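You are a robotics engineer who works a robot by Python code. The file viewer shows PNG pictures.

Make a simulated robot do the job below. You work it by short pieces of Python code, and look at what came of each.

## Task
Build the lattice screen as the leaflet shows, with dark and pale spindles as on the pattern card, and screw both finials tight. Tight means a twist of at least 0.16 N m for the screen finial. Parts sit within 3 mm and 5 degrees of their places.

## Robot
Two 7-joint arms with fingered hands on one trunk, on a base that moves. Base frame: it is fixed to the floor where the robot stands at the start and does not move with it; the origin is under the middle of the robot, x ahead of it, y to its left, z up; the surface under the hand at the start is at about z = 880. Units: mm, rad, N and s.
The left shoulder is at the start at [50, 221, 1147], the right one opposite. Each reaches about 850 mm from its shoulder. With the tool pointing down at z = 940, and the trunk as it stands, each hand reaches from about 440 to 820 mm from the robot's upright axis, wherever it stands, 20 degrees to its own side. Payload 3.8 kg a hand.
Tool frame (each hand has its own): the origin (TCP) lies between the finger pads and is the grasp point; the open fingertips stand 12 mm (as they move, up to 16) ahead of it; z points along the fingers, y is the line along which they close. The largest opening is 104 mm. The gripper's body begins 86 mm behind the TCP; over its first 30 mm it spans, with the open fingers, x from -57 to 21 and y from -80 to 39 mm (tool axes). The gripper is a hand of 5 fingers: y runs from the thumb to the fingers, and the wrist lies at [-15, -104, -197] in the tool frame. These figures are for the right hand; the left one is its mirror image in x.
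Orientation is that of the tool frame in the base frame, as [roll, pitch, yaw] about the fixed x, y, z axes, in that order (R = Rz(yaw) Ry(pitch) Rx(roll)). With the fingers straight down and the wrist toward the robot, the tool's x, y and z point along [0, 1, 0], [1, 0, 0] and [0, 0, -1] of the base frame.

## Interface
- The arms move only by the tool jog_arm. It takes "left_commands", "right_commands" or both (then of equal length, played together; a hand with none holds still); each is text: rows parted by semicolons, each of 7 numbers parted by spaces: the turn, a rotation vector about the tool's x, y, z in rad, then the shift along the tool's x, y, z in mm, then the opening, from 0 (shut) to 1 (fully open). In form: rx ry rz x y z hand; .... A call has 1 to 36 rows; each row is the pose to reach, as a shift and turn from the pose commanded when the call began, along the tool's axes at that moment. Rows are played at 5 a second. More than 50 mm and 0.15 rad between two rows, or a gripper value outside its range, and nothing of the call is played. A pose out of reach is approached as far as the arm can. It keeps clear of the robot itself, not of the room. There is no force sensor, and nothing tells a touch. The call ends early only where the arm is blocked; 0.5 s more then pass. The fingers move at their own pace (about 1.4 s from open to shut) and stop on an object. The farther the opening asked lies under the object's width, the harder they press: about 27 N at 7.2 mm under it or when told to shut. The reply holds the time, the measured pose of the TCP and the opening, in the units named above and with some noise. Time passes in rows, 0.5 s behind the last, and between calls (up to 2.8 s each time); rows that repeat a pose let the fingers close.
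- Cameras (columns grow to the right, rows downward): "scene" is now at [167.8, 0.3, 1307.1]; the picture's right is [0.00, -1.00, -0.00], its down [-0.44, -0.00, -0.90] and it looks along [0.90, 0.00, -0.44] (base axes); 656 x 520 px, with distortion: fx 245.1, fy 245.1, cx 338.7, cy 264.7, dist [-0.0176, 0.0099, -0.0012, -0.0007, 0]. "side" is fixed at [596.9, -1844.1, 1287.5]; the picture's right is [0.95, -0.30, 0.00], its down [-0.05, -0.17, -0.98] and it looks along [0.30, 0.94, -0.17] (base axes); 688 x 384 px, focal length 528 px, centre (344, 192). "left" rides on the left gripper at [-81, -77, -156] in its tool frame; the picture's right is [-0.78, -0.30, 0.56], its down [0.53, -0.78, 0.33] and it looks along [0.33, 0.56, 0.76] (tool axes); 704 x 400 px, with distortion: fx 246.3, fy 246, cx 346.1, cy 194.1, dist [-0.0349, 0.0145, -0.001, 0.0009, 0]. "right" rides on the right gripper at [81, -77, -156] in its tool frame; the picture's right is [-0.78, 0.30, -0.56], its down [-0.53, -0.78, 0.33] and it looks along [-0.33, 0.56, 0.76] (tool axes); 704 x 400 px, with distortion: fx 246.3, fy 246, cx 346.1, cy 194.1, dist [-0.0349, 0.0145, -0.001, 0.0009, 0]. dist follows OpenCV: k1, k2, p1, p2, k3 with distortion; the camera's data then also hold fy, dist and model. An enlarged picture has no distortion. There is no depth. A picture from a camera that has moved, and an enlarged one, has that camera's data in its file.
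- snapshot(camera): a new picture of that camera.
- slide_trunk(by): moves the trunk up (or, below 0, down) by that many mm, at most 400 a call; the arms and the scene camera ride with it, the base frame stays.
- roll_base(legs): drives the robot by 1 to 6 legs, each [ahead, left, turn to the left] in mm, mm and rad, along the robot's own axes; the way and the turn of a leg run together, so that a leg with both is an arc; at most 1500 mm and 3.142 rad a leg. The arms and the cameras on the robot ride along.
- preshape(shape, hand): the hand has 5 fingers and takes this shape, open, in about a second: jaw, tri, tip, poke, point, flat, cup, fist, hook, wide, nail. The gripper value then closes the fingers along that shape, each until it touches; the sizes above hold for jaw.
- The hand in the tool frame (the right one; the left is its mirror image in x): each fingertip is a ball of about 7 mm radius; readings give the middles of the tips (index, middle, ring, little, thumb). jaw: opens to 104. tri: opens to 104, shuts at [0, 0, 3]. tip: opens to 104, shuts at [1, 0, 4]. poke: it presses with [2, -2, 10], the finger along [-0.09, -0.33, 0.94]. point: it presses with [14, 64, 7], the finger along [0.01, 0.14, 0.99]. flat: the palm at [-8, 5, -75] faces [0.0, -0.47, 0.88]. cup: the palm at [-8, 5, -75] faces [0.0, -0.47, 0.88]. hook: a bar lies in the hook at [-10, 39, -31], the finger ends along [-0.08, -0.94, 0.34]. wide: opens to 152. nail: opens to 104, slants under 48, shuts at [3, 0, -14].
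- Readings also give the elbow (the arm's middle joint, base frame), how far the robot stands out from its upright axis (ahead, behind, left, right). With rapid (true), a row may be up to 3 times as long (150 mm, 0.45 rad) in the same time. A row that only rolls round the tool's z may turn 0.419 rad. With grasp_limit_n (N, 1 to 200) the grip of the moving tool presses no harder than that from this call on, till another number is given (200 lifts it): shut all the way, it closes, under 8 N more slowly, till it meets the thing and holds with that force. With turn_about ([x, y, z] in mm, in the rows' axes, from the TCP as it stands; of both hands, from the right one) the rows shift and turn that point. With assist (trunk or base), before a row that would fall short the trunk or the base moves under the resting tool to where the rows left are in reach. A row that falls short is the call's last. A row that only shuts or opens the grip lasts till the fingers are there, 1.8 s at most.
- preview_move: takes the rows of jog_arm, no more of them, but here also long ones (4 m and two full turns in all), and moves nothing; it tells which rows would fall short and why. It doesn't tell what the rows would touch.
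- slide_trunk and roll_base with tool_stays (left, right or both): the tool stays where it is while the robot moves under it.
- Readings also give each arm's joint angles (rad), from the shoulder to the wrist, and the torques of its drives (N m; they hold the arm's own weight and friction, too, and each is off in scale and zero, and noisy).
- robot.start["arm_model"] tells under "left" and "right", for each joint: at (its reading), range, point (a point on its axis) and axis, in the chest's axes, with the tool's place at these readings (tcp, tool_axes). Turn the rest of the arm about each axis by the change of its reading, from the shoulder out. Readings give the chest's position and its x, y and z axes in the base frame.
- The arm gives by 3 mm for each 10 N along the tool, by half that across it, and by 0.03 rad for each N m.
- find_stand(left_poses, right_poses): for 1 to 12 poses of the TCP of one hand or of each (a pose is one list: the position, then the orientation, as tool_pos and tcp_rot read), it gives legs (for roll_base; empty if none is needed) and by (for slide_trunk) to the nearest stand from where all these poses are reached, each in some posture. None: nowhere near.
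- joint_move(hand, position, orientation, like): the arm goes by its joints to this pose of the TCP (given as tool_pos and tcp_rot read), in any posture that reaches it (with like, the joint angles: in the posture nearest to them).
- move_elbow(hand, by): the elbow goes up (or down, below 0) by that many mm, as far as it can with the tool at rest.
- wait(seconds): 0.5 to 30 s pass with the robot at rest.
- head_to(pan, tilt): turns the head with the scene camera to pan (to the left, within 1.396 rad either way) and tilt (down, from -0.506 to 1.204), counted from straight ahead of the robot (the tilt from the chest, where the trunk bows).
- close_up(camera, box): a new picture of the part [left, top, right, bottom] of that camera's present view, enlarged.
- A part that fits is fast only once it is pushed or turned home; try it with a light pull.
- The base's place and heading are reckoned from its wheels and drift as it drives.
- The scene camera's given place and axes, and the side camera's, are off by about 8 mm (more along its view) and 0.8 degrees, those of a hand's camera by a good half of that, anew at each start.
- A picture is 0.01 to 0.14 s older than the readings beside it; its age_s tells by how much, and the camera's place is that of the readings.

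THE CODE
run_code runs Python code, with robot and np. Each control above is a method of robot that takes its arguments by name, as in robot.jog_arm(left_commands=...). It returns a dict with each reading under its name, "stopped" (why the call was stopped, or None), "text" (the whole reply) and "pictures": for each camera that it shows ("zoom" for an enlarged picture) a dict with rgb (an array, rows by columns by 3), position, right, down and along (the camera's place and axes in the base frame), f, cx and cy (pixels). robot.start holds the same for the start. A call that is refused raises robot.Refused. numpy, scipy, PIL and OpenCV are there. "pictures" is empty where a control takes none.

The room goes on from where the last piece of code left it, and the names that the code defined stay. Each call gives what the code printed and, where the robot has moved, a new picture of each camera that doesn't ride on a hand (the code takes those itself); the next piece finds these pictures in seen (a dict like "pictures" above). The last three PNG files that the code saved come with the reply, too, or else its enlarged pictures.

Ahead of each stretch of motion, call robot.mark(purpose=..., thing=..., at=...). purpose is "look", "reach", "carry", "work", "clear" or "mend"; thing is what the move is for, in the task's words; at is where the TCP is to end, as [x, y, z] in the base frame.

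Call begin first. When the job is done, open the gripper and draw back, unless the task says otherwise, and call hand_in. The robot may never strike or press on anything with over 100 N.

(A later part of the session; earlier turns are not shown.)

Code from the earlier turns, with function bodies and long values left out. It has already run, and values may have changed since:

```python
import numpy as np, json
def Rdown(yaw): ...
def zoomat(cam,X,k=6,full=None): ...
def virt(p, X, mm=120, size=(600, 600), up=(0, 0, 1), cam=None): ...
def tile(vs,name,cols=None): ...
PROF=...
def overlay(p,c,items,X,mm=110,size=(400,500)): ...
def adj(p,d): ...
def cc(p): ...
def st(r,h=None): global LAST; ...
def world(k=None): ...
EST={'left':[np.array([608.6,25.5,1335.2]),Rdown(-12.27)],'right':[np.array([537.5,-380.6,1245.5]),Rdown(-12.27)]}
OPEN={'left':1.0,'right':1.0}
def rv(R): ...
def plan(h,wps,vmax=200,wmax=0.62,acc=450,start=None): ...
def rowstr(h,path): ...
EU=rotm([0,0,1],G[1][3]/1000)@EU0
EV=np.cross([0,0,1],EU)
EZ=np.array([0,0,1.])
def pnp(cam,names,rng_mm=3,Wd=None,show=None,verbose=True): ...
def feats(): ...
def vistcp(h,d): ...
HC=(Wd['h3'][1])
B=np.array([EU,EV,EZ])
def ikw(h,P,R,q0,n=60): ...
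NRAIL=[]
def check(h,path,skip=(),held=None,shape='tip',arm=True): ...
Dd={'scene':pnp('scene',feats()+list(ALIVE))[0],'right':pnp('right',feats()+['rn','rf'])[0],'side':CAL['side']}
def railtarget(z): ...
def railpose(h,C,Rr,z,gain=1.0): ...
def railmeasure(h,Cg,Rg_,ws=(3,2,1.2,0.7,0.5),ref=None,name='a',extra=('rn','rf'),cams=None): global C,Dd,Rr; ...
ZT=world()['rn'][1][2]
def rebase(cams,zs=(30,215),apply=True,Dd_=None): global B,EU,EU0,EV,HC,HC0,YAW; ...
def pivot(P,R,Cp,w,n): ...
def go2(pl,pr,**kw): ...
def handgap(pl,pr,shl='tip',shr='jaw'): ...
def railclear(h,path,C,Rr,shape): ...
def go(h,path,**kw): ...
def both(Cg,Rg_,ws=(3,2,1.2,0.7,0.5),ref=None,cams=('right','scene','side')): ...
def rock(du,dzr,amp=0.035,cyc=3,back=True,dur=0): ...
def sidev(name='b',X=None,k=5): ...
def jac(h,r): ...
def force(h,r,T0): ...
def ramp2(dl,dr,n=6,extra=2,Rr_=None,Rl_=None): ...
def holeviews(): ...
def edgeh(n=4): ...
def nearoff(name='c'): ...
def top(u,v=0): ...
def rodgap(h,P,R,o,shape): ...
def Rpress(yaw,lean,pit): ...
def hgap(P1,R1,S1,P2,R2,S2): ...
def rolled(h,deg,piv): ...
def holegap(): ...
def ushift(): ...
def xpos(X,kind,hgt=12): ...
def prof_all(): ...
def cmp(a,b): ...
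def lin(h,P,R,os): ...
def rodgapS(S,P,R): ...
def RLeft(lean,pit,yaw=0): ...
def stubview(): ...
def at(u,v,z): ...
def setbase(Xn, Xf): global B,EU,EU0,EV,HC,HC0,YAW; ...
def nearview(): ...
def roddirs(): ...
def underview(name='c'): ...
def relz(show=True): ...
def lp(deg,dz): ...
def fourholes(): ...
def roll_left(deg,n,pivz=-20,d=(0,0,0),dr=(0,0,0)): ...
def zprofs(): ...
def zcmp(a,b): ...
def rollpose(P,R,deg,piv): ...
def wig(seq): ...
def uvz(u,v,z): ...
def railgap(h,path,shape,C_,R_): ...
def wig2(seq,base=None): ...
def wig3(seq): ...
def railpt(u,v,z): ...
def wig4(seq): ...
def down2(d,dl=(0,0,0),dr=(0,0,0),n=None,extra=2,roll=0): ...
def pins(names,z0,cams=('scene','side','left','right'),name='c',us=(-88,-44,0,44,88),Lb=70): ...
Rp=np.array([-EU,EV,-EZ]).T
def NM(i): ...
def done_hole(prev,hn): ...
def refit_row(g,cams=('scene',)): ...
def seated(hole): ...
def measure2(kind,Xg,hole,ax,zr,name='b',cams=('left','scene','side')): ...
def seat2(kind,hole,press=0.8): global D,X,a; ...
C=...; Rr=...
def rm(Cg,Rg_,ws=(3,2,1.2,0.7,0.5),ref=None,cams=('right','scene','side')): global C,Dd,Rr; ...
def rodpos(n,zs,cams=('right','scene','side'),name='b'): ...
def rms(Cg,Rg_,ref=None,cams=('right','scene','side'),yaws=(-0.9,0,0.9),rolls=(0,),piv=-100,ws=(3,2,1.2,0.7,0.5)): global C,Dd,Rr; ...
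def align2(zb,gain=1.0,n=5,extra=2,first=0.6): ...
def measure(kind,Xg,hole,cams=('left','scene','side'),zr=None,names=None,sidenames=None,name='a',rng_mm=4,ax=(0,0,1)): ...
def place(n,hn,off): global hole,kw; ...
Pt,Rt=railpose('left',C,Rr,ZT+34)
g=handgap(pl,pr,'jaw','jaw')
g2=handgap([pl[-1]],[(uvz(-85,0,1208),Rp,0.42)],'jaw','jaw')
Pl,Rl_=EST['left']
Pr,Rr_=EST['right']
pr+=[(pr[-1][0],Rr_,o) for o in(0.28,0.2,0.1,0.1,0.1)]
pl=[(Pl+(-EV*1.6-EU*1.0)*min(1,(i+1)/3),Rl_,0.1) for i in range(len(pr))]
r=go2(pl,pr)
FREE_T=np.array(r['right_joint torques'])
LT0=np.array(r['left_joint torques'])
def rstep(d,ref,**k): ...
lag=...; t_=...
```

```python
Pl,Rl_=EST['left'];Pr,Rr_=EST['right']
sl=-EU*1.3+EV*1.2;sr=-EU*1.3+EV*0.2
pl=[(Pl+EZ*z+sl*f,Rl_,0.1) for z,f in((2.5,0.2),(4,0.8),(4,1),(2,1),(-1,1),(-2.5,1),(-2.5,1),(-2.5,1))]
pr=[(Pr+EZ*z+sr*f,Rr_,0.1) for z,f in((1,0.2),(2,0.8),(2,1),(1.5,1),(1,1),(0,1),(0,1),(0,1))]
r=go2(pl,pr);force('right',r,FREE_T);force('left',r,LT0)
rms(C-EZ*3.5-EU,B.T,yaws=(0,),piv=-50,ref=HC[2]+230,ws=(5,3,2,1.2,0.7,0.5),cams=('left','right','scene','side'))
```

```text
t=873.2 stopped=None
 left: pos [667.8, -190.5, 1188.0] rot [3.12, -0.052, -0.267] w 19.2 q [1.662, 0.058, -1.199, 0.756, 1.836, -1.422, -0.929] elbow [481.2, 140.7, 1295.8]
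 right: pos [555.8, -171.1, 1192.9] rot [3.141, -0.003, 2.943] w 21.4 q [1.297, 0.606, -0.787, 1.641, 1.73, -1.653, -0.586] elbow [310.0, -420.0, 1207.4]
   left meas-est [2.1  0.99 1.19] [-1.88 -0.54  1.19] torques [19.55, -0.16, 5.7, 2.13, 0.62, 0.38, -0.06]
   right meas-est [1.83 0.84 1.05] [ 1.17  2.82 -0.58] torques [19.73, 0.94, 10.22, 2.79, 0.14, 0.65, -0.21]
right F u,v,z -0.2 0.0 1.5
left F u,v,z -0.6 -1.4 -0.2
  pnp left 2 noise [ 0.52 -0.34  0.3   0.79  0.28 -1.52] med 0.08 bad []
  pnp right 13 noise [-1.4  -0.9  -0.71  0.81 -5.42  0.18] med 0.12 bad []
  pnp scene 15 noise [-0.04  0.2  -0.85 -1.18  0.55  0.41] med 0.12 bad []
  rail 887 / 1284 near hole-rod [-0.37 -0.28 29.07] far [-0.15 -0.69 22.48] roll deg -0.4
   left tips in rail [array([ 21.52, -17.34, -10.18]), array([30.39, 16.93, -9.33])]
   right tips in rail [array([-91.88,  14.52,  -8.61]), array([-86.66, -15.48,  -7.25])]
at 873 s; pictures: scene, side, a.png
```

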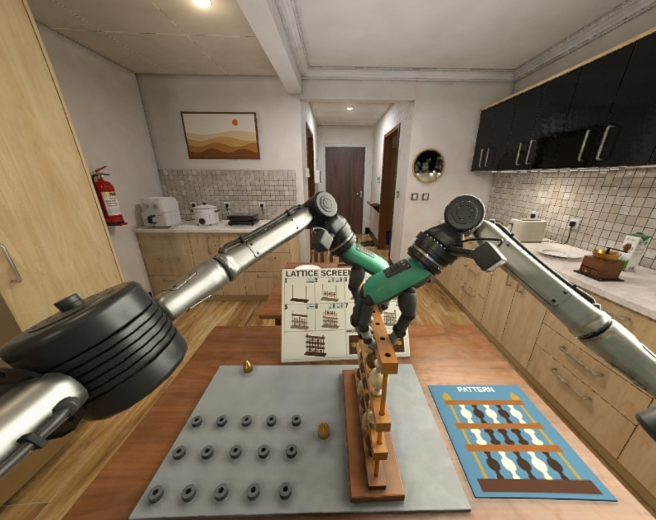

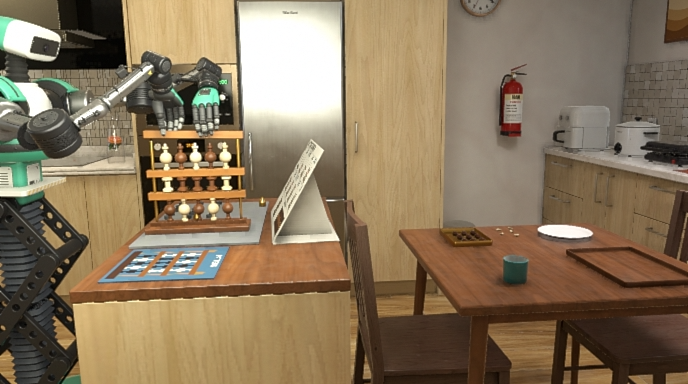

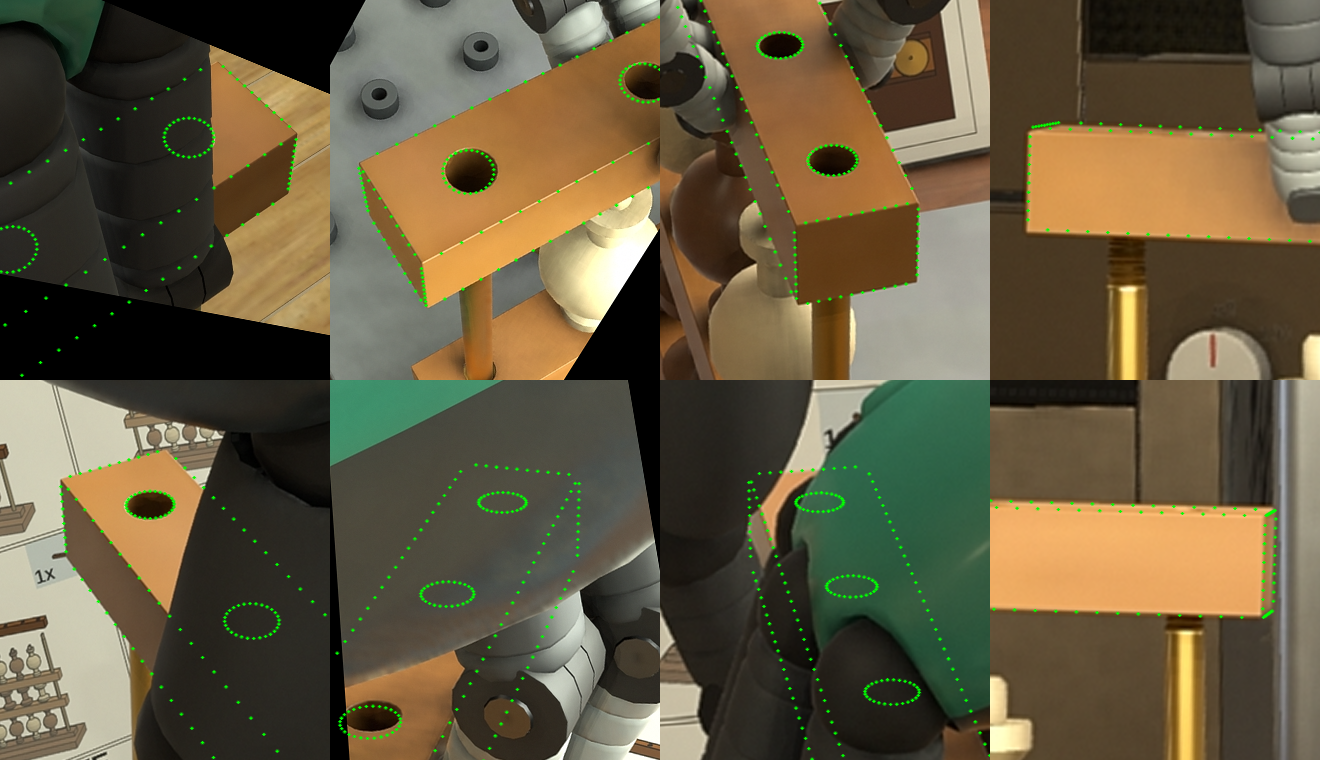

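```python
t_,lag=rstep(C[2]-20-HC[2]-230-13,HC[2]+230,n=5,extra=2);print(t_,lag)
if t_<4.5 and abs(lag)<2:
    t_,lag=rstep(C[2]-20-HC[2]-230-5,HC[2]+230,n=3,extra=2);print(t_,lag)
```

```text
t=875.0 stopped=None
 left: pos [667.5, -190.4, 1178.4] rot [3.118, -0.057, -0.269] w 19.3 q [1.67, 0.082, -1.257, 0.791, 1.888, -1.384, -0.93] elbow [479.2, 146.6, 1294.5]
 right: pos [556.0, -170.9, 1178.1] rot [3.141, 0.0, 2.941] w 21.3 q [1.272, 0.614, -0.791, 1.66, 1.716, -1.635, -0.592] elbow [307.9, -419.5, 1200.7]
   left meas-est [1.73 0.71 3.95] [-5.14 -4.83 -0.92] torques [15.47, 0.57, 3.77, 1.31, -0.02, -0.11, 0.0]
   right meas-est [1.96 0.86 0.36] [ 0.58 -0.12 -2.58] torques [20.21, 1.06, 10.09, 2.98, 0.53, 0.7, -0.14]
right F u,v,z -1.2 -0.3 2.3
left F u,v,z -0.2 -0.3 -7.1
  pnp left 2 noise [ 0.36 -0.25 -0.38  0.19  1.41 -0.66] med 0.04 bad []
  pnp right 13 noise [-0.9  -0.95 -0.84 -0.5  -3.36  0.72] med 0.11 bad []
  pnp scene 15 noise [-0.05  0.27 -0.83 -1.17  0.54  0.32] med 0.12 bad []
  rail 778 / 1240 near hole-rod [-0.15  0.8  12.67] far [ 0.09  0.29 18.53] roll deg -0.46
   left tips in rail [array([ 22.29, -15.98, -12.5 ]), array([ 30.49,  16.26, -11.03])]
   right tips in rail [array([-92.11,  14.67,  -8.14]), array([-86.83, -15.33,  -7.09])]
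5.856518691328007 -2.5939437711941764
at 875 s; pictures: scene, side, a.png
```

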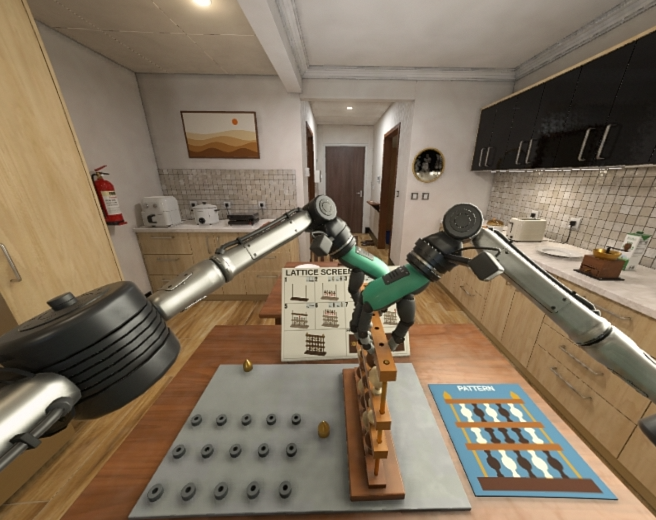

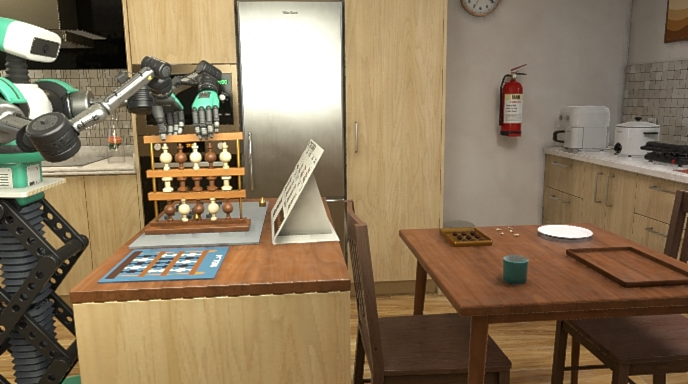

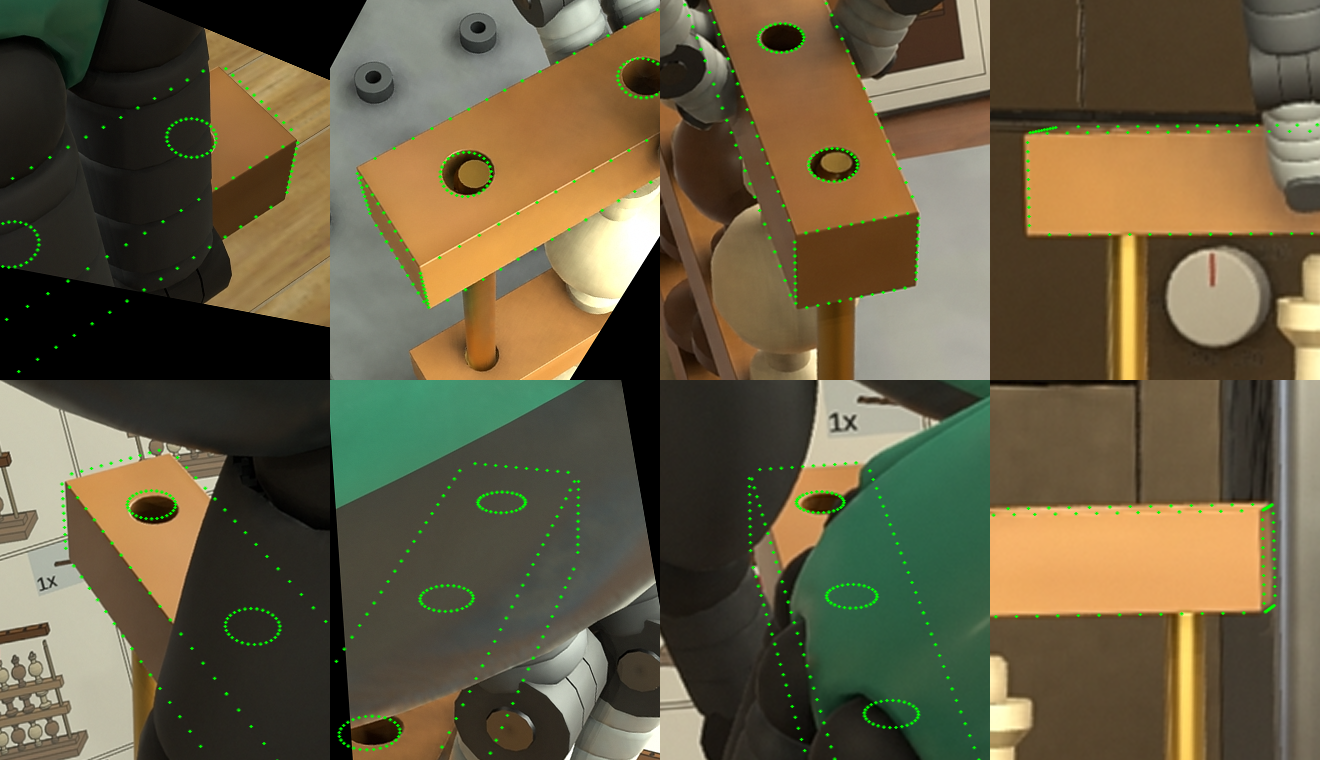

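```python
Pl,Rl_=EST['left'];Pr,Rr_=EST['right']
sl=EU*0.9-EV*0.2;sr=EU*0.9-EV*0.6
pl=[(Pl+EZ*z+sl*f,Rl_,0.1) for z,f in((3,0.2),(4.5,0.8),(4.5,1),(3,1),(1,1),(-0.5,1),(-0.5,1),(-0.5,1))]
pr=[(Pr+EZ*z+sr*f,Rr_,0.1) for z,f in((0.5,0.2),(1,0.8),(1,1),(0.5,1),(0,1),(-1,1),(-1,1),(-1,1))]
r=go2(pl,pr);force('right',r,FREE_T);force('left',r,LT0)
rms(C-EZ*3+EU*0.5,B.T,yaws=(0,),piv=-50,ref=HC[2]+230,ws=(5,3,2,1.2,0.7,0.5),cams=('left','right','scene','side'))
```

```text
t=876.8 stopped=None
 left: pos [669.3, -190.8, 1175.6] rot [3.118, -0.051, -0.267] w 19.3 q [1.665, 0.077, -1.255, 0.778, 1.883, -1.388, -0.934] elbow [482.8, 144.0, 1292.0]
 right: pos [555.8, -171.5, 1178.7] rot [3.14, -0.003, 2.943] w 21.3 q [1.274, 0.614, -0.789, 1.655, 1.721, -1.639, -0.595] elbow [308.4, -420.7, 1203.9]
   left meas-est [2.69 0.69 1.65] [-3.55  0.95  1.09] torques [18.52, 0.84, 5.77, 2.1, 0.52, -0.03, -0.04]
   right meas-est [0.99 1.02 1.96] [ 2.15  2.63 -0.59] torques [18.49, 4.09, 9.79, 2.34, -0.2, 0.43, -0.27]
right F u,v,z -0.4 -5.6 -0.6
left F u,v,z -1.9 0.7 -1.1
  pnp left 2 noise [ 0.71 -1.09  0.51  2.8   0.57 -2.5 ] med 0.06 bad []
  pnp right 13 noise [-0.77 -1.11 -0.91  0.06 -3.86  0.96] med 0.12 bad []
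  pnp scene 15 noise [ 0.11  0.36 -1.01 -0.78  0.37  0.45] med 0.09 bad []
  rail 903 / 1310 near hole-rod [-0.17 -0.77 16.18] far [0.04 1.75 9.92] roll deg -0.33
   left tips in rail [array([ 21.15, -15.27, -10.98]), array([30.55, 16.93, -8.84])]
   right tips in rail [array([-91.99,  14.7 ,  -9.37]), array([-87.08, -15.35,  -8.05])]
at 877 s; pictures: scene, side, a.png
```

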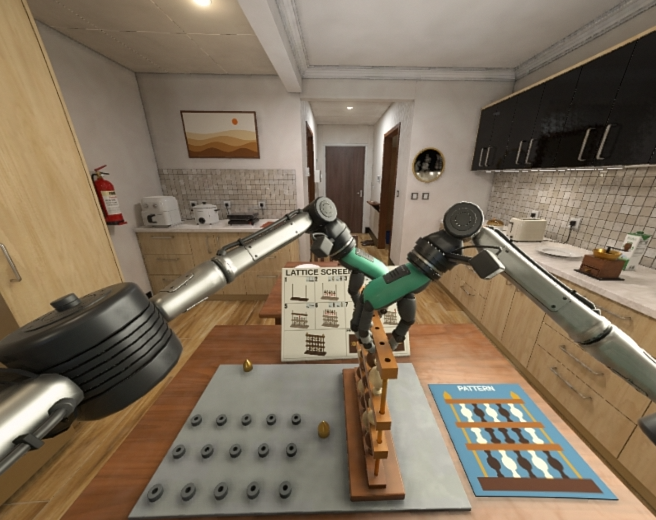

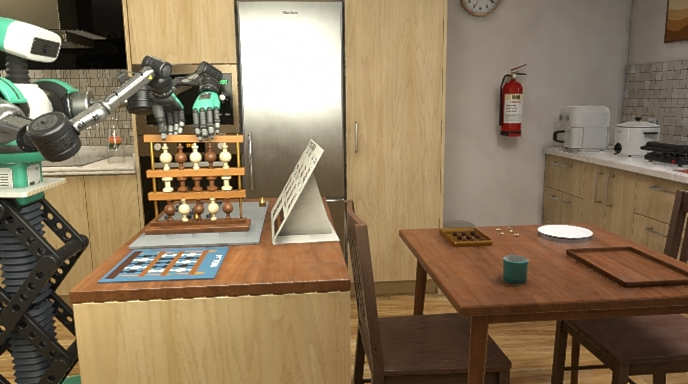

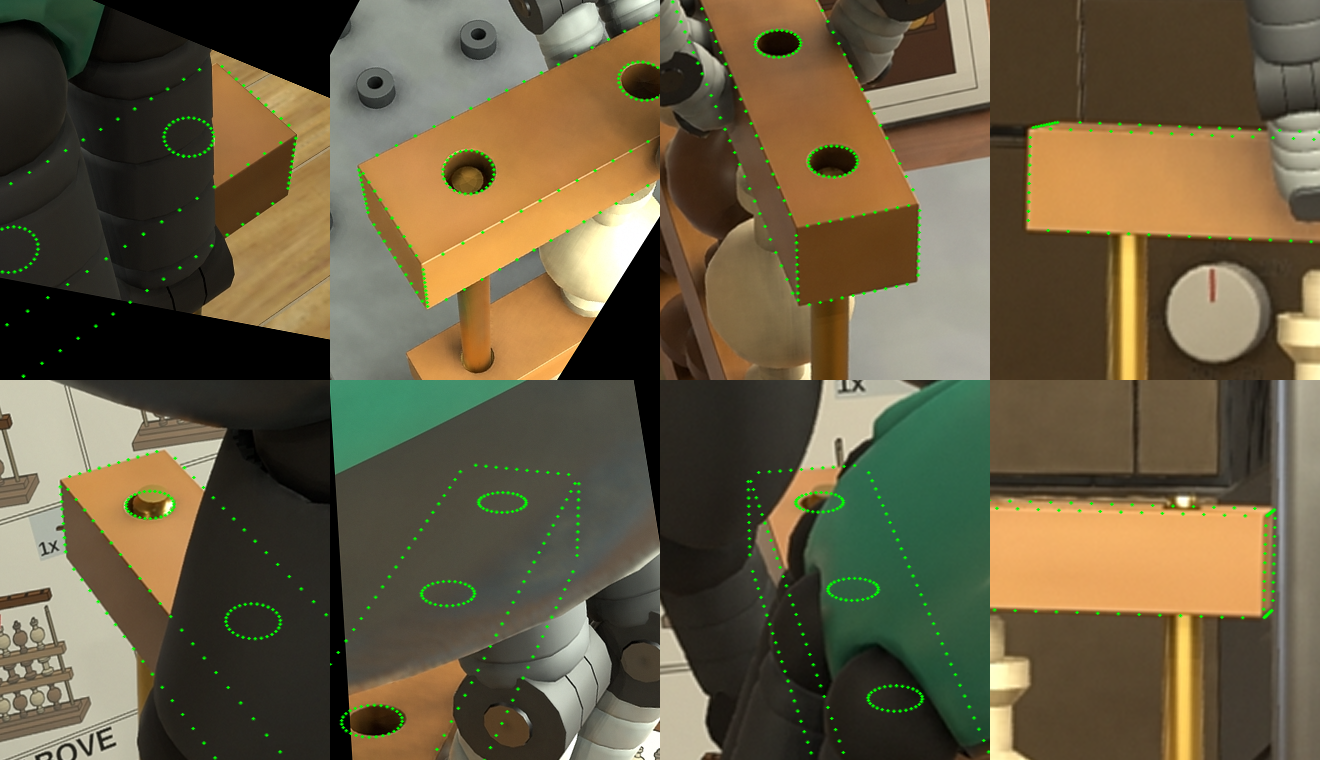

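```python
r=down2(1.3,dl=(0,-0.3,0),dr=(0,0.8,-2.4),n=3,extra=2)
rms(np.r_[C[:2],HC[2]+261],B.T,yaws=(0,),piv=-50,ref=HC[2]+230,ws=(5,3,2,1.2,0.7,0.5),cams=('left','right','scene','side'))
t_=abs(Rr[2,0]*256)
if t_<4:
    t_,lag=rstep(C[2]-20-HC[2]-230-5.2,HC[2]+230,n=3,extra=2);print(t_,lag)
z=zoomat('side',C-EZ*30,k=5);tile([virt(z,C-EZ*30,150,(1300,600),cam=cc(z))],'b')
```

```text
t=878.0 stopped=None
 left: pos [668.4, -190.8, 1174.1] rot [3.117, -0.053, -0.266] w 19.3 q [1.66, 0.082, -1.255, 0.791, 1.881, -1.382, -0.93] elbow [483.7, 146.4, 1291.2]
 right: pos [554.9, -171.7, 1175.3] rot [3.14, -0.002, 2.943] w 21.3 q [1.264, 0.618, -0.791, 1.663, 1.716, -1.632, -0.597] elbow [309.4, -420.8, 1201.3]
   left meas-est [1.85 0.98 1.45] [-5.04 -0.72  2.03] torques [18.79, 1.04, 5.85, 1.87, 0.54, -0.27, 0.0]
   right meas-est [-0.07  0.04  2.26] [ 1.96  1.65 -0.59] torques [18.28, 3.85, 9.89, 2.25, -0.13, 0.55, -0.26]
right F u,v,z -0.0 -5.0 -0.8
left F u,v,z -2.3 1.5 -0.6
  pnp left 2 noise [ 0.74 -0.84  0.09  1.61  1.17 -2.3 ] med 0.02 bad []
  pnp right 13 noise [-1.65 -1.59  0.04  0.74 -5.89  0.49] med 0.14 bad []
  pnp scene 15 noise [ 0.02  0.42 -0.97 -0.75  0.25  0.41] med 0.09 bad []
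  rail 865 / 1289 near hole-rod [-0.54 -0.3  10.98] far [-0.25  1.42  9.72] roll deg -0.78
   left tips in rail [array([ 21.37, -15.58, -11.61]), array([30.73, 16.62, -9.36])]
   right tips in rail [array([-91.98,  14.58,  -8.64]), array([-86.97, -15.47,  -7.63])]
t=879.1 stopped=None
 left: pos [669.3, -190.7, 1166.9] rot [3.117, -0.053, -0.266] w 19.3 q [1.651, 0.08, -1.257, 0.792, 1.876, -1.375, -0.934] elbow [482.0, 145.2, 1286.7]
 right: pos [555.5, -171.4, 1170.0] rot [3.141, -0.002, 2.941] w 21.3 q [1.253, 0.621, -0.794, 1.667, 1.709, -1.625, -0.602] elbow [307.5, -419.1, 1197.9]
   left meas-est [ 2.68  1.53 -0.69] [-5.04 -0.72  2.03] torques [19.46, -0.52, 6.29, 2.27, 0.87, 0.09, 0.02]
   right meas-est [0.32 0.43 2.36] [ 0.98  1.84 -2.58] torques [19.02, 1.74, 10.01, 2.06, -0.02, 0.72, -0.24]
right F u,v,z 1.4 -1.0 -0.0
left F u,v,z -1.9 -1.3 0.3
  pnp left 2 noise [-0.16 -0.19  0.51  1.3  -0.85  0.19] med 0.05 bad []
  pnp right 13 noise [-1.97 -0.94 -0.58 -0.18 -6.45 -0.39] med 0.09 bad []
  pnp scene 15 noise [-0.04  0.26 -0.82 -1.08  0.53  0.37] med 0.12 bad []
  rail 711 / 1248 near hole-rod [-0.05  0.22  5.93] far [ 0.24 -0.04  3.65] roll deg -0.96
   left tips in rail [array([ 20.91, -15.61, -11.33]), array([30.01, 16.65, -8.93])]
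   right tips in rail [array([-91.89,  14.65,  -8.42]), array([-86.69, -15.36,  -7.42])]
2.2782494973554366 0.41493079220670115
at 879 s; pictures: scene, side, a.png, b.png
```

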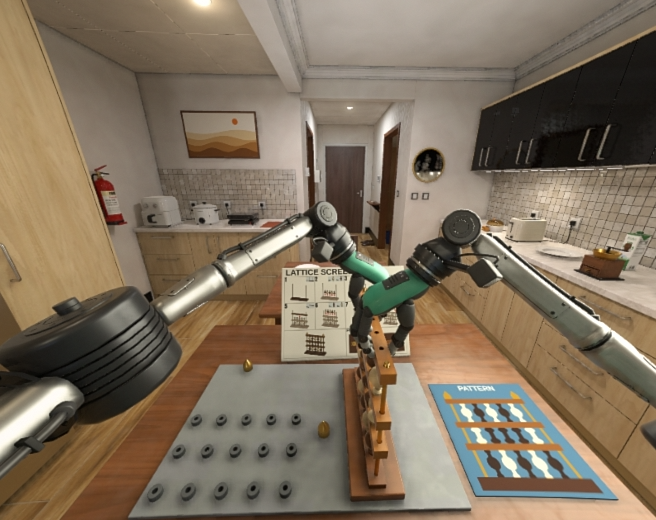

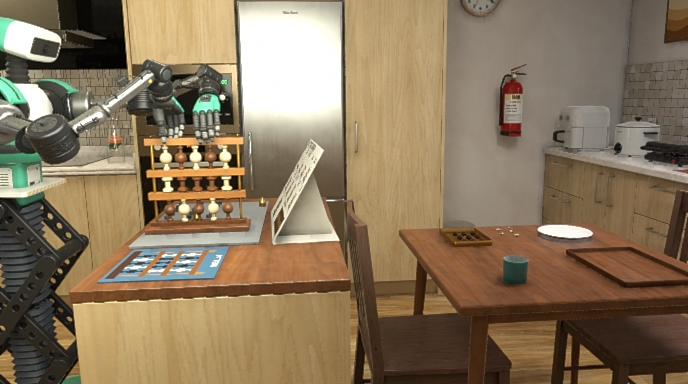

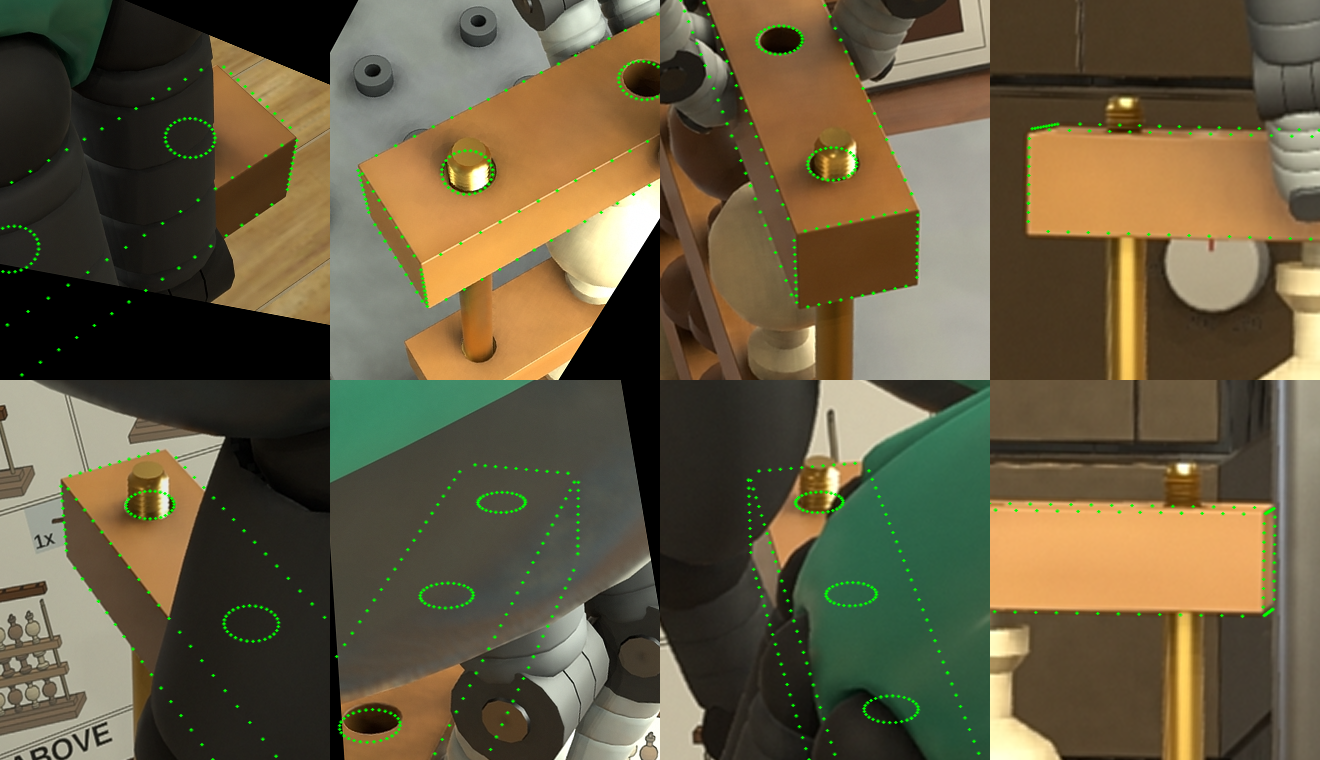

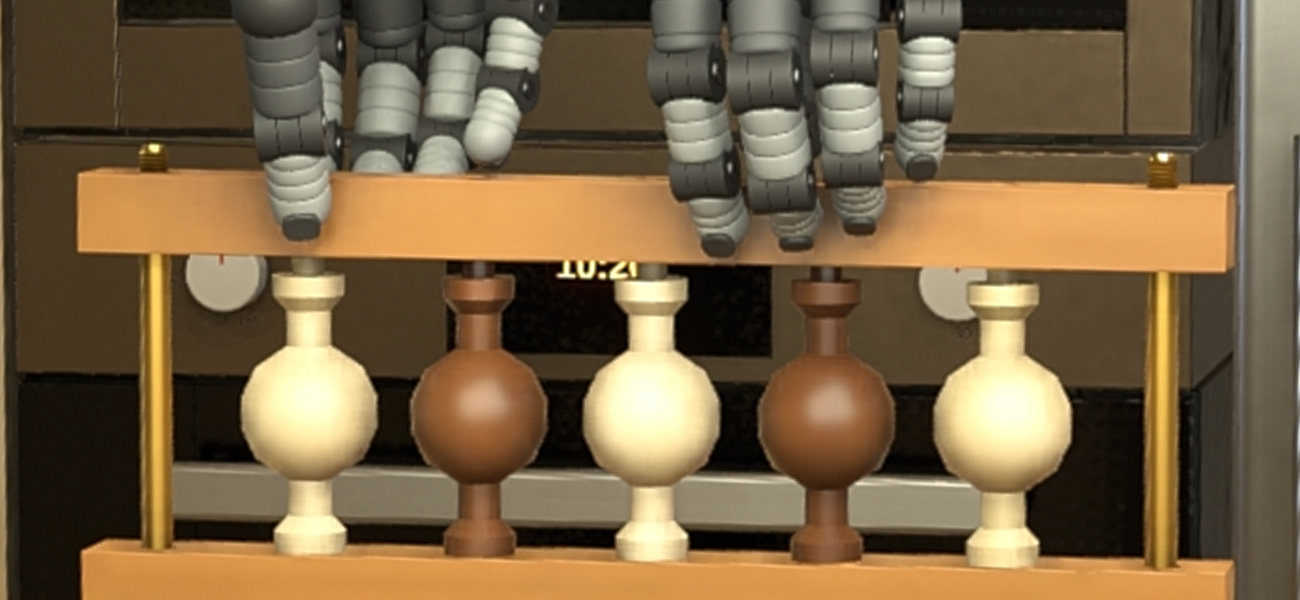

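```python
import inspect
robot.mark(purpose='carry',thing='top rail',at=[float(x) for x in EST['right'][0]-EZ*8])
print(rstep(C[2]-20-HC[2]-230+3, HC[2]+230, n=3, extra=2))
```

```text
t=880.2 stopped=None
 left: pos [670.7, -192.1, 1163.9] rot [3.12, -0.054, -0.267] w 19.2 q [1.641, 0.082, -1.257, 0.792, 1.871, -1.368, -0.939] elbow [483.7, 146.6, 1282.7]
 right: pos [556.4, -171.8, 1164.9] rot [3.14, 0.0, 2.941] w 21.3 q [1.239, 0.625, -0.796, 1.672, 1.702, -1.614, -0.609] elbow [306.6, -420.6, 1195.4]
   left meas-est [4.19 0.13 3.95] [-2.41 -2.47  1.19] torques [17.54, -0.19, 5.27, 1.57, 0.34, 0.14, -0.02]
   right meas-est [1.3  0.19 5.5 ] [ 1.56 -0.32 -2.58] torques [16.99, 1.6, 8.09, 1.89, 0.04, 0.28, -0.23]
right F u,v,z 0.3 -0.5 -4.7
left F u,v,z -0.2 -1.6 -3.4
  pnp left 1 noise [ 0.26 -0.31 -0.07  0.4   0.53 -0.86] med 0.01 bad []
  pnp right 13 noise [-0.63 -0.98 -0.35 -0.05 -2.91 -0.57] med 0.11 bad []
  pnp scene 15 noise [-0.06  0.27 -0.83 -1.15  0.47  0.41] med 0.12 bad []
  rail 834 / 1285 near hole-rod [ 0.19 -0.   -0.33] far [ 0.49  0.03 -0.07] roll deg -0.41
   left tips in rail [array([ 21.27, -15.75, -11.37]), array([30.42, 16.53, -9.34])]
   right tips in rail [array([-92.15,  14.69,  -8.94]), array([-86.99, -15.33,  -7.77])]
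(np.float64(0.258671685310031), np.float64(-2.802666058122327))
at 880 s; pictures: scene, side, a.png
```

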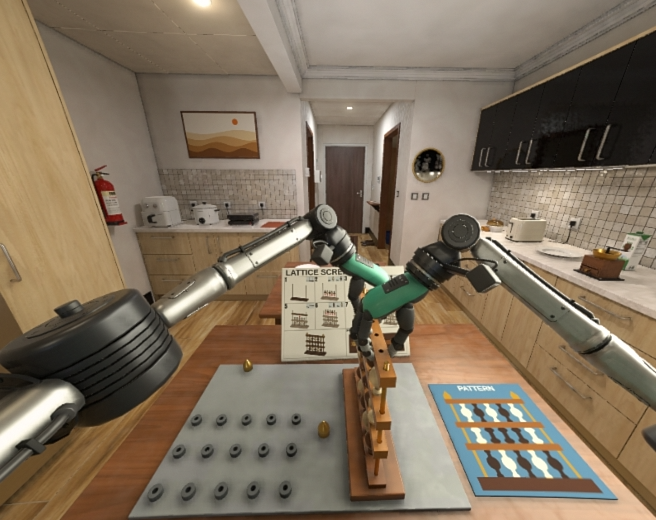

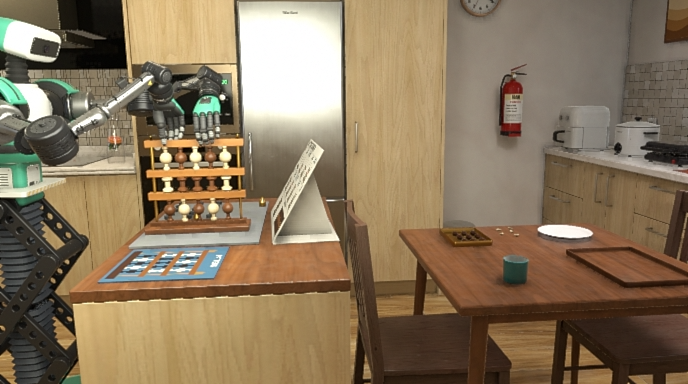

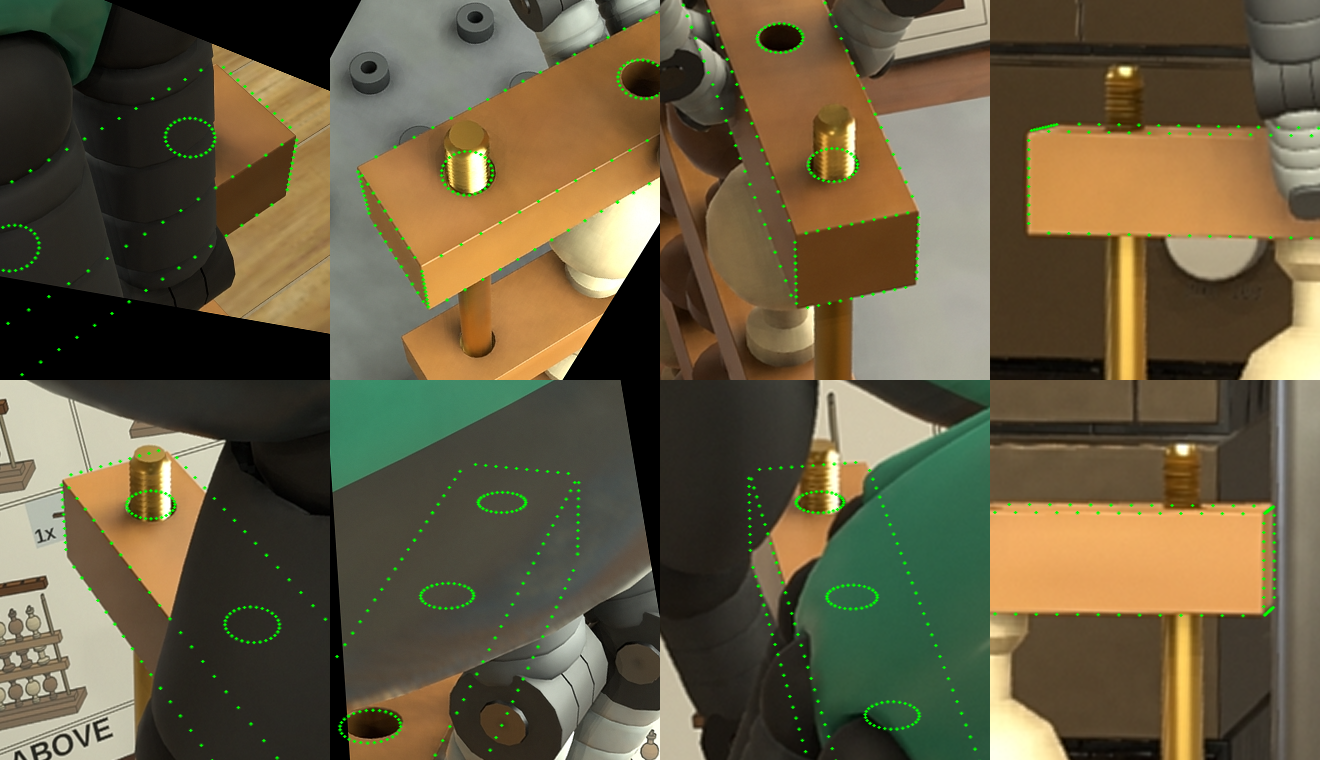

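```python
NRAIL[:]=[90,160,250]
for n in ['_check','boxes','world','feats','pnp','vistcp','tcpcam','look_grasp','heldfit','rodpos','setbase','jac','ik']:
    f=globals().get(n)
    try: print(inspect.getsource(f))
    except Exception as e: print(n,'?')
print(PROF['fin']); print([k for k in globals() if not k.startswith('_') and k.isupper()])
```

```text
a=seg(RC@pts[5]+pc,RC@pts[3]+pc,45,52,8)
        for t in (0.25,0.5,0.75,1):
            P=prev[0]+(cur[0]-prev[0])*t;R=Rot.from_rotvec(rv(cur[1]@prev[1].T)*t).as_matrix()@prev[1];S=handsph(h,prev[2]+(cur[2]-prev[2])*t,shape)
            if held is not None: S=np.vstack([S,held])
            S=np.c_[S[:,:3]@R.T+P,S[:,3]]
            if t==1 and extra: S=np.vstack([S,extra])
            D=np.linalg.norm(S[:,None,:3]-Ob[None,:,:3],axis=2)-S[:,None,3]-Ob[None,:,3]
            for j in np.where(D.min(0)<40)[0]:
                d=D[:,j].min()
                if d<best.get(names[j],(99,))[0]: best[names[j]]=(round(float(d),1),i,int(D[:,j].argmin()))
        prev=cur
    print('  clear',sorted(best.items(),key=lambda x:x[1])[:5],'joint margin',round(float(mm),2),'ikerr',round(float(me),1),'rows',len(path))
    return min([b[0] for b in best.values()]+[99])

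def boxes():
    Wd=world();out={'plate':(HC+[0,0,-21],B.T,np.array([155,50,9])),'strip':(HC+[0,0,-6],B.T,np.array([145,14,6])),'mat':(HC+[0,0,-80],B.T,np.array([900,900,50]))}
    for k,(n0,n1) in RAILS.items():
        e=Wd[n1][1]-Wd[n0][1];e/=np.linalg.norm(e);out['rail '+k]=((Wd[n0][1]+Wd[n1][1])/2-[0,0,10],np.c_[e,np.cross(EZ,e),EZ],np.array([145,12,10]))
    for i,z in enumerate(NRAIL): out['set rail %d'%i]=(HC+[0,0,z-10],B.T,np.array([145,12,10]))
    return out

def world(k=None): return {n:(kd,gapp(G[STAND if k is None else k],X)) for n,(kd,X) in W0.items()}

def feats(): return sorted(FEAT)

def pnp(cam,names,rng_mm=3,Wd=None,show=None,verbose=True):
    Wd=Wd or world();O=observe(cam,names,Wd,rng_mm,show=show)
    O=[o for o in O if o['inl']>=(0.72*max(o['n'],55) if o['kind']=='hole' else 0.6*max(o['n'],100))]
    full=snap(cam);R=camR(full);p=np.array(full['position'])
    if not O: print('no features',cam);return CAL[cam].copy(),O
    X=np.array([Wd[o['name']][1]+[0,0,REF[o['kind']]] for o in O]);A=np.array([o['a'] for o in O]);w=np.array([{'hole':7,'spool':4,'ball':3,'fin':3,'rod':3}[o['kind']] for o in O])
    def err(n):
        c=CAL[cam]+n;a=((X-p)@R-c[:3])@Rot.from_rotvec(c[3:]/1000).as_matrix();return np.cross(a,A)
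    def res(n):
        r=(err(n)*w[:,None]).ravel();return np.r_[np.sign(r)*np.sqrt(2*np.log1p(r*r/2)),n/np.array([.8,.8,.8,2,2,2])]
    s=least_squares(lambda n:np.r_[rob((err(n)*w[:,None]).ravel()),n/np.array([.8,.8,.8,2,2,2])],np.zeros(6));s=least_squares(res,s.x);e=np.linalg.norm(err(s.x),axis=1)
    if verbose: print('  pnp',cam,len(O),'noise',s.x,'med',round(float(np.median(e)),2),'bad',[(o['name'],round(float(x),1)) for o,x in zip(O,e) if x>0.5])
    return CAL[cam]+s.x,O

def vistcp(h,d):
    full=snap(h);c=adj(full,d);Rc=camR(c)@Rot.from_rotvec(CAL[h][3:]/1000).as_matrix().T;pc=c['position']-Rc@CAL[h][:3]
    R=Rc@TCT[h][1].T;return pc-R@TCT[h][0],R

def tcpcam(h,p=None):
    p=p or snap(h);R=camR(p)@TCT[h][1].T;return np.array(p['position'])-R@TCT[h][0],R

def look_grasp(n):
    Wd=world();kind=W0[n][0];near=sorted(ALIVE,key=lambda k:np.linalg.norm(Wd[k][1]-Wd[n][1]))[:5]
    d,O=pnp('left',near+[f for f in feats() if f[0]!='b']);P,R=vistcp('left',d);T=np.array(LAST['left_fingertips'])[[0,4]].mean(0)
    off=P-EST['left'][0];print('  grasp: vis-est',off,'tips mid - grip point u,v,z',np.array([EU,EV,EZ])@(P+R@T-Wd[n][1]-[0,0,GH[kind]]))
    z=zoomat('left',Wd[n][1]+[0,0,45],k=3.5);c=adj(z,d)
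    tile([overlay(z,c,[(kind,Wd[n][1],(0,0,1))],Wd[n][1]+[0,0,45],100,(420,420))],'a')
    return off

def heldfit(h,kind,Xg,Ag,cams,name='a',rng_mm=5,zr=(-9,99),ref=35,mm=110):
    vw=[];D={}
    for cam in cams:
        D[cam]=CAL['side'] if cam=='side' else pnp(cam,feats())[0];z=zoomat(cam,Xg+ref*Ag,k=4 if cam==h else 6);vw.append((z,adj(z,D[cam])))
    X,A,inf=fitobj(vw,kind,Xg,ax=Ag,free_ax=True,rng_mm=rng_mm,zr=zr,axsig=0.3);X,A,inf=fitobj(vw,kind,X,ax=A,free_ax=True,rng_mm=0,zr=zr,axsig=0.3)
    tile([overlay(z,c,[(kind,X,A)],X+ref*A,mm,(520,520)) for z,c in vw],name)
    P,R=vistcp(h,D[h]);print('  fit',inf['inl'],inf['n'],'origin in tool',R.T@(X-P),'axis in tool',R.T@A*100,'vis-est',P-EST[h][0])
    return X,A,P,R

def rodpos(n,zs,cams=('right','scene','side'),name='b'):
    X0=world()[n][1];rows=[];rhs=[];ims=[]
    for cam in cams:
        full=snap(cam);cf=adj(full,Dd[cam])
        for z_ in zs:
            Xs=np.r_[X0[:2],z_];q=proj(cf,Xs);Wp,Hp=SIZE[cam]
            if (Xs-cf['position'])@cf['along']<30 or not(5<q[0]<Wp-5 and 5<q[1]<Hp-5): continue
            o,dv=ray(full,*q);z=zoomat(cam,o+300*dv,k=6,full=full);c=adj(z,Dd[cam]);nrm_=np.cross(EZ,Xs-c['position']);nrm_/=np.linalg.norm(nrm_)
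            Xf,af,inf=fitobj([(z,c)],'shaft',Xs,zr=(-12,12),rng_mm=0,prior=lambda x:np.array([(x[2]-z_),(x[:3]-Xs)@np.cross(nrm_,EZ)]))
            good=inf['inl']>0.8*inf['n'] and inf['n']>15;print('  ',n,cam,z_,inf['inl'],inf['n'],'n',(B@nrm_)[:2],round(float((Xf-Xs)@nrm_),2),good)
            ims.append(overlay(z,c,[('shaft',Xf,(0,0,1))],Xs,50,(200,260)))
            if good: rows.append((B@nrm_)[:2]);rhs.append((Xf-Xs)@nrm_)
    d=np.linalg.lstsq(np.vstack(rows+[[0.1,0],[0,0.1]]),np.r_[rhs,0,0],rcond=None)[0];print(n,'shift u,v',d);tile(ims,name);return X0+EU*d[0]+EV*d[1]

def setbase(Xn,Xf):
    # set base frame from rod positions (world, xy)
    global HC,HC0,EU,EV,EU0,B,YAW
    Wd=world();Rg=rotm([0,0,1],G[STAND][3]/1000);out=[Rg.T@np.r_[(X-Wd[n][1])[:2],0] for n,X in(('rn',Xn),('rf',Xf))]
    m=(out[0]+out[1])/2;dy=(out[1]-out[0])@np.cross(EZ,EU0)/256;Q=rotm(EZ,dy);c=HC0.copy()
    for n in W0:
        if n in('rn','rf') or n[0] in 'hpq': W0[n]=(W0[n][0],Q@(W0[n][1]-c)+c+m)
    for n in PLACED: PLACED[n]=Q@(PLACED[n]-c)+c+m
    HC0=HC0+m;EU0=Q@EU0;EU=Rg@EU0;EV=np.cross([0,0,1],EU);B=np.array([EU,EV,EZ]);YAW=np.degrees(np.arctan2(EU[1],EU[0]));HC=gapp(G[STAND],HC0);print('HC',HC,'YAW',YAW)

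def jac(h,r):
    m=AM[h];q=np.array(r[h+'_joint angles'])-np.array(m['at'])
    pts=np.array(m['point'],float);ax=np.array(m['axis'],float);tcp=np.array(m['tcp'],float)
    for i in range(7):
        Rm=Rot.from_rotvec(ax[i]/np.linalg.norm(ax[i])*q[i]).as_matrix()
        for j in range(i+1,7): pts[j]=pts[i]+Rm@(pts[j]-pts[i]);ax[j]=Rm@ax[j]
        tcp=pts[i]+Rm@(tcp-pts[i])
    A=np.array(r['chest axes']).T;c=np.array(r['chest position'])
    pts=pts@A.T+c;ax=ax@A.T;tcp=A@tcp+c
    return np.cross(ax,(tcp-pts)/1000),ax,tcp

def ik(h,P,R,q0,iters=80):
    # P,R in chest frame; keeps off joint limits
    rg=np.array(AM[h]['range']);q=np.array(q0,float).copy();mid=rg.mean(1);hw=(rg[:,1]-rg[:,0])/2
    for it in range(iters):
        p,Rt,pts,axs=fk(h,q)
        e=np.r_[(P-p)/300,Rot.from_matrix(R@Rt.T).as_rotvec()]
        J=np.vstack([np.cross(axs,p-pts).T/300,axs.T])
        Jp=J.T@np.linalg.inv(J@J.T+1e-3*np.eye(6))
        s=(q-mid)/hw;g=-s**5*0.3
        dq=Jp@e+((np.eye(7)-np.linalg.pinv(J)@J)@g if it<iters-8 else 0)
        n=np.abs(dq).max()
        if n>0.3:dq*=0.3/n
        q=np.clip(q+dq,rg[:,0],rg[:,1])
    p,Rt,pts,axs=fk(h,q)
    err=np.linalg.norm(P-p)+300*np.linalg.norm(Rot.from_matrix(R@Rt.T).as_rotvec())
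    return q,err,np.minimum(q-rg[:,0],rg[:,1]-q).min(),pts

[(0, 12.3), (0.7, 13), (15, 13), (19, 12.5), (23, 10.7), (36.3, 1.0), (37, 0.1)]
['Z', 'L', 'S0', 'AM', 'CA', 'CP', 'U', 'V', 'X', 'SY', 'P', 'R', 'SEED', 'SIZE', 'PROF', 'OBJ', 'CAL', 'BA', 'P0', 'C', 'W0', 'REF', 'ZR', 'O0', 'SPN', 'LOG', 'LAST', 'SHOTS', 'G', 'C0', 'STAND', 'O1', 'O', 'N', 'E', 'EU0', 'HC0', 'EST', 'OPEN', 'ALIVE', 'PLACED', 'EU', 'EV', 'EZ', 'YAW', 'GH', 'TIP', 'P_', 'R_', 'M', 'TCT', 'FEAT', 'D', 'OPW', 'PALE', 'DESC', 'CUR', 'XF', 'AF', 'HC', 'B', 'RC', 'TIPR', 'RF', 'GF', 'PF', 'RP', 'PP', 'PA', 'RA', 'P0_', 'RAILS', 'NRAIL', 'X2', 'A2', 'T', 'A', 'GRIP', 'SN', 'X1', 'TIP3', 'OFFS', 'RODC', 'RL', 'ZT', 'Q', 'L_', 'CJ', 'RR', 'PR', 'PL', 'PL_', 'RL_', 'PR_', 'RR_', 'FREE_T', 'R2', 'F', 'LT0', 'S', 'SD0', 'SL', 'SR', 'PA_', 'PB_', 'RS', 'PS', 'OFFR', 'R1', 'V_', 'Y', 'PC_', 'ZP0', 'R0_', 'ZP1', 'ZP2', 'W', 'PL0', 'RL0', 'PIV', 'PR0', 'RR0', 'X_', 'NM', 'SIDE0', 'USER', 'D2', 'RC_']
at 880 s; pictures: none, as the robot has not moved
```

```python
Wd=world();print({k:Wd[k] for k in Wd if k[0] in 'fr'})
d,O=pnp('scene',feats())
ims=[]
for n in('fA','fB'):
    z=zoomat('scene',Wd[n][1]+[0,0,18],k=6);ims.append(overlay(z,adj(z,d),[('fin',Wd[n][1],(0,0,1))],Wd[n][1]+[0,0,18],70,(420,420)))
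tile(ims,'a')
```

```text
{'rn': ('rod', array([ 513.62, -161.38, 1182.18])), 'rf': ('rod', array([ 764.32, -211.7 , 1182.18])), 'fA': ('fin', array([633.53, -82.61, 889.67])), 'fB': ('fin', array([878.79, 107.06, 889.7 ]))}
  pnp scene 15 noise [-0.06  0.27 -0.83 -1.16  0.47  0.41] med 0.11 bad []
at 880 s; pictures: a.png
```

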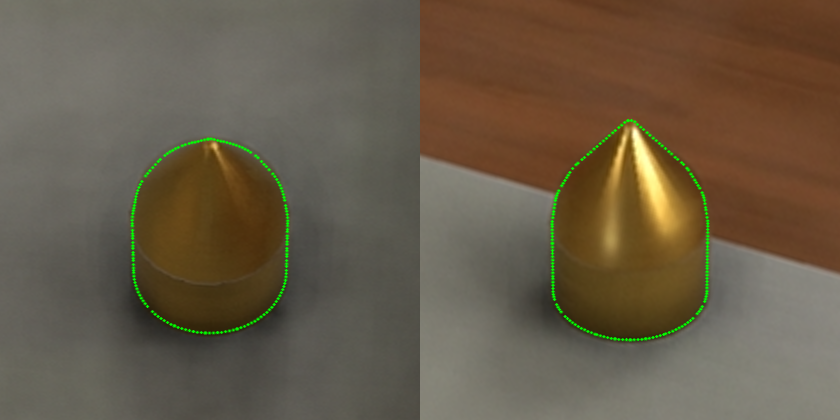

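```python
FA=Wd['fA'][1].copy();FB=Wd['fB'][1].copy()
def relpath(h,wps,dz=4):
    P,R=EST[h];p=[(P+EZ*dz*f,R,o) for f,o in((0.3,0.24),(0.7,0.38),(1,0.38))]
    o0=OPEN[h];OPEN[h]=0.38;q=plan(h,wps,start=(p[-1][0],R));OPEN[h]=o0;return p+q
Pl,Rl0=EST['left'];Pr,Rr0=EST['right']
RFA=Rdown(-72)
pl=relpath('left',[dict(P=Pl+EZ*56,r=18,v=120),dict(P=uvz(5,112,1205),r=50,R=Rdown(-95),o=0.5),dict(P=FA+[0,0,62],R=RFA,o=0.5)])
pr=relpath('right',[dict(P=Pr+EZ*56,r=18,v=120),dict(P=uvz(-110,-130,1222),r=60,R=Rdown(60)),dict(P=uvz(-170,-290,1130),R=Rdown(15))])
check('left',pl,shape='jaw');check('right',pr,shape='jaw');handgap(pl,pr,'jaw','jaw');print(len(pl),len(pr))
print(railgap('left',pl[3:],'jaw',C,Rr),railgap('right',pr[3:],'jaw',C,Rr))
print(robot.preview_move(left_commands=rowstr('left',pl))['text']);print(robot.preview_move(right_commands=rowstr('right',pr))['text'])
```

```text
clear [('B4', (2.0, 0, 20)), ('B1', (15.2, 0, 0)), ('B3', (20.9, 0, 40)), ('fA', (28.8, 16, 0))] joint margin 0.43 ikerr 0.0 rows 17
  boxes {'set rail 2': (-0.1, 0, 0)}
  clear [('A1', (-1.9, 0, 0)), ('B2', (3.0, 0, 30)), ('rn', (32.7, 0, 1)), ('B1', (33.7, 0, 40))] joint margin 0.34 ikerr 0.0 rows 18
  boxes {'set rail 2': (-1.9, 0, 30)}
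  hand gap (27.3, 5, (np.int64(9), np.int64(49)))
17 18
(6.8, 0, 10) (4.9, 0, 30)
every row is in reach
left fingertips at the last pose, as now bent (base frame): [[635.0, -100.0, 948.0], [652.0, -95.0, 949.0], [667.0, -89.0, 952.0], [681.0, -83.0, 964.0], [631.0, -67.0, 949.0]]
every row is in reach
right fingertips at the last pose, as now bent (base frame): [[432.0, -428.0, 1129.0], [437.0, -443.0, 1128.0], [441.0, -460.0, 1132.0], [442.0, -474.0, 1144.0], [402.0, -441.0, 1130.0]]
at 880 s; pictures: scene, side
```

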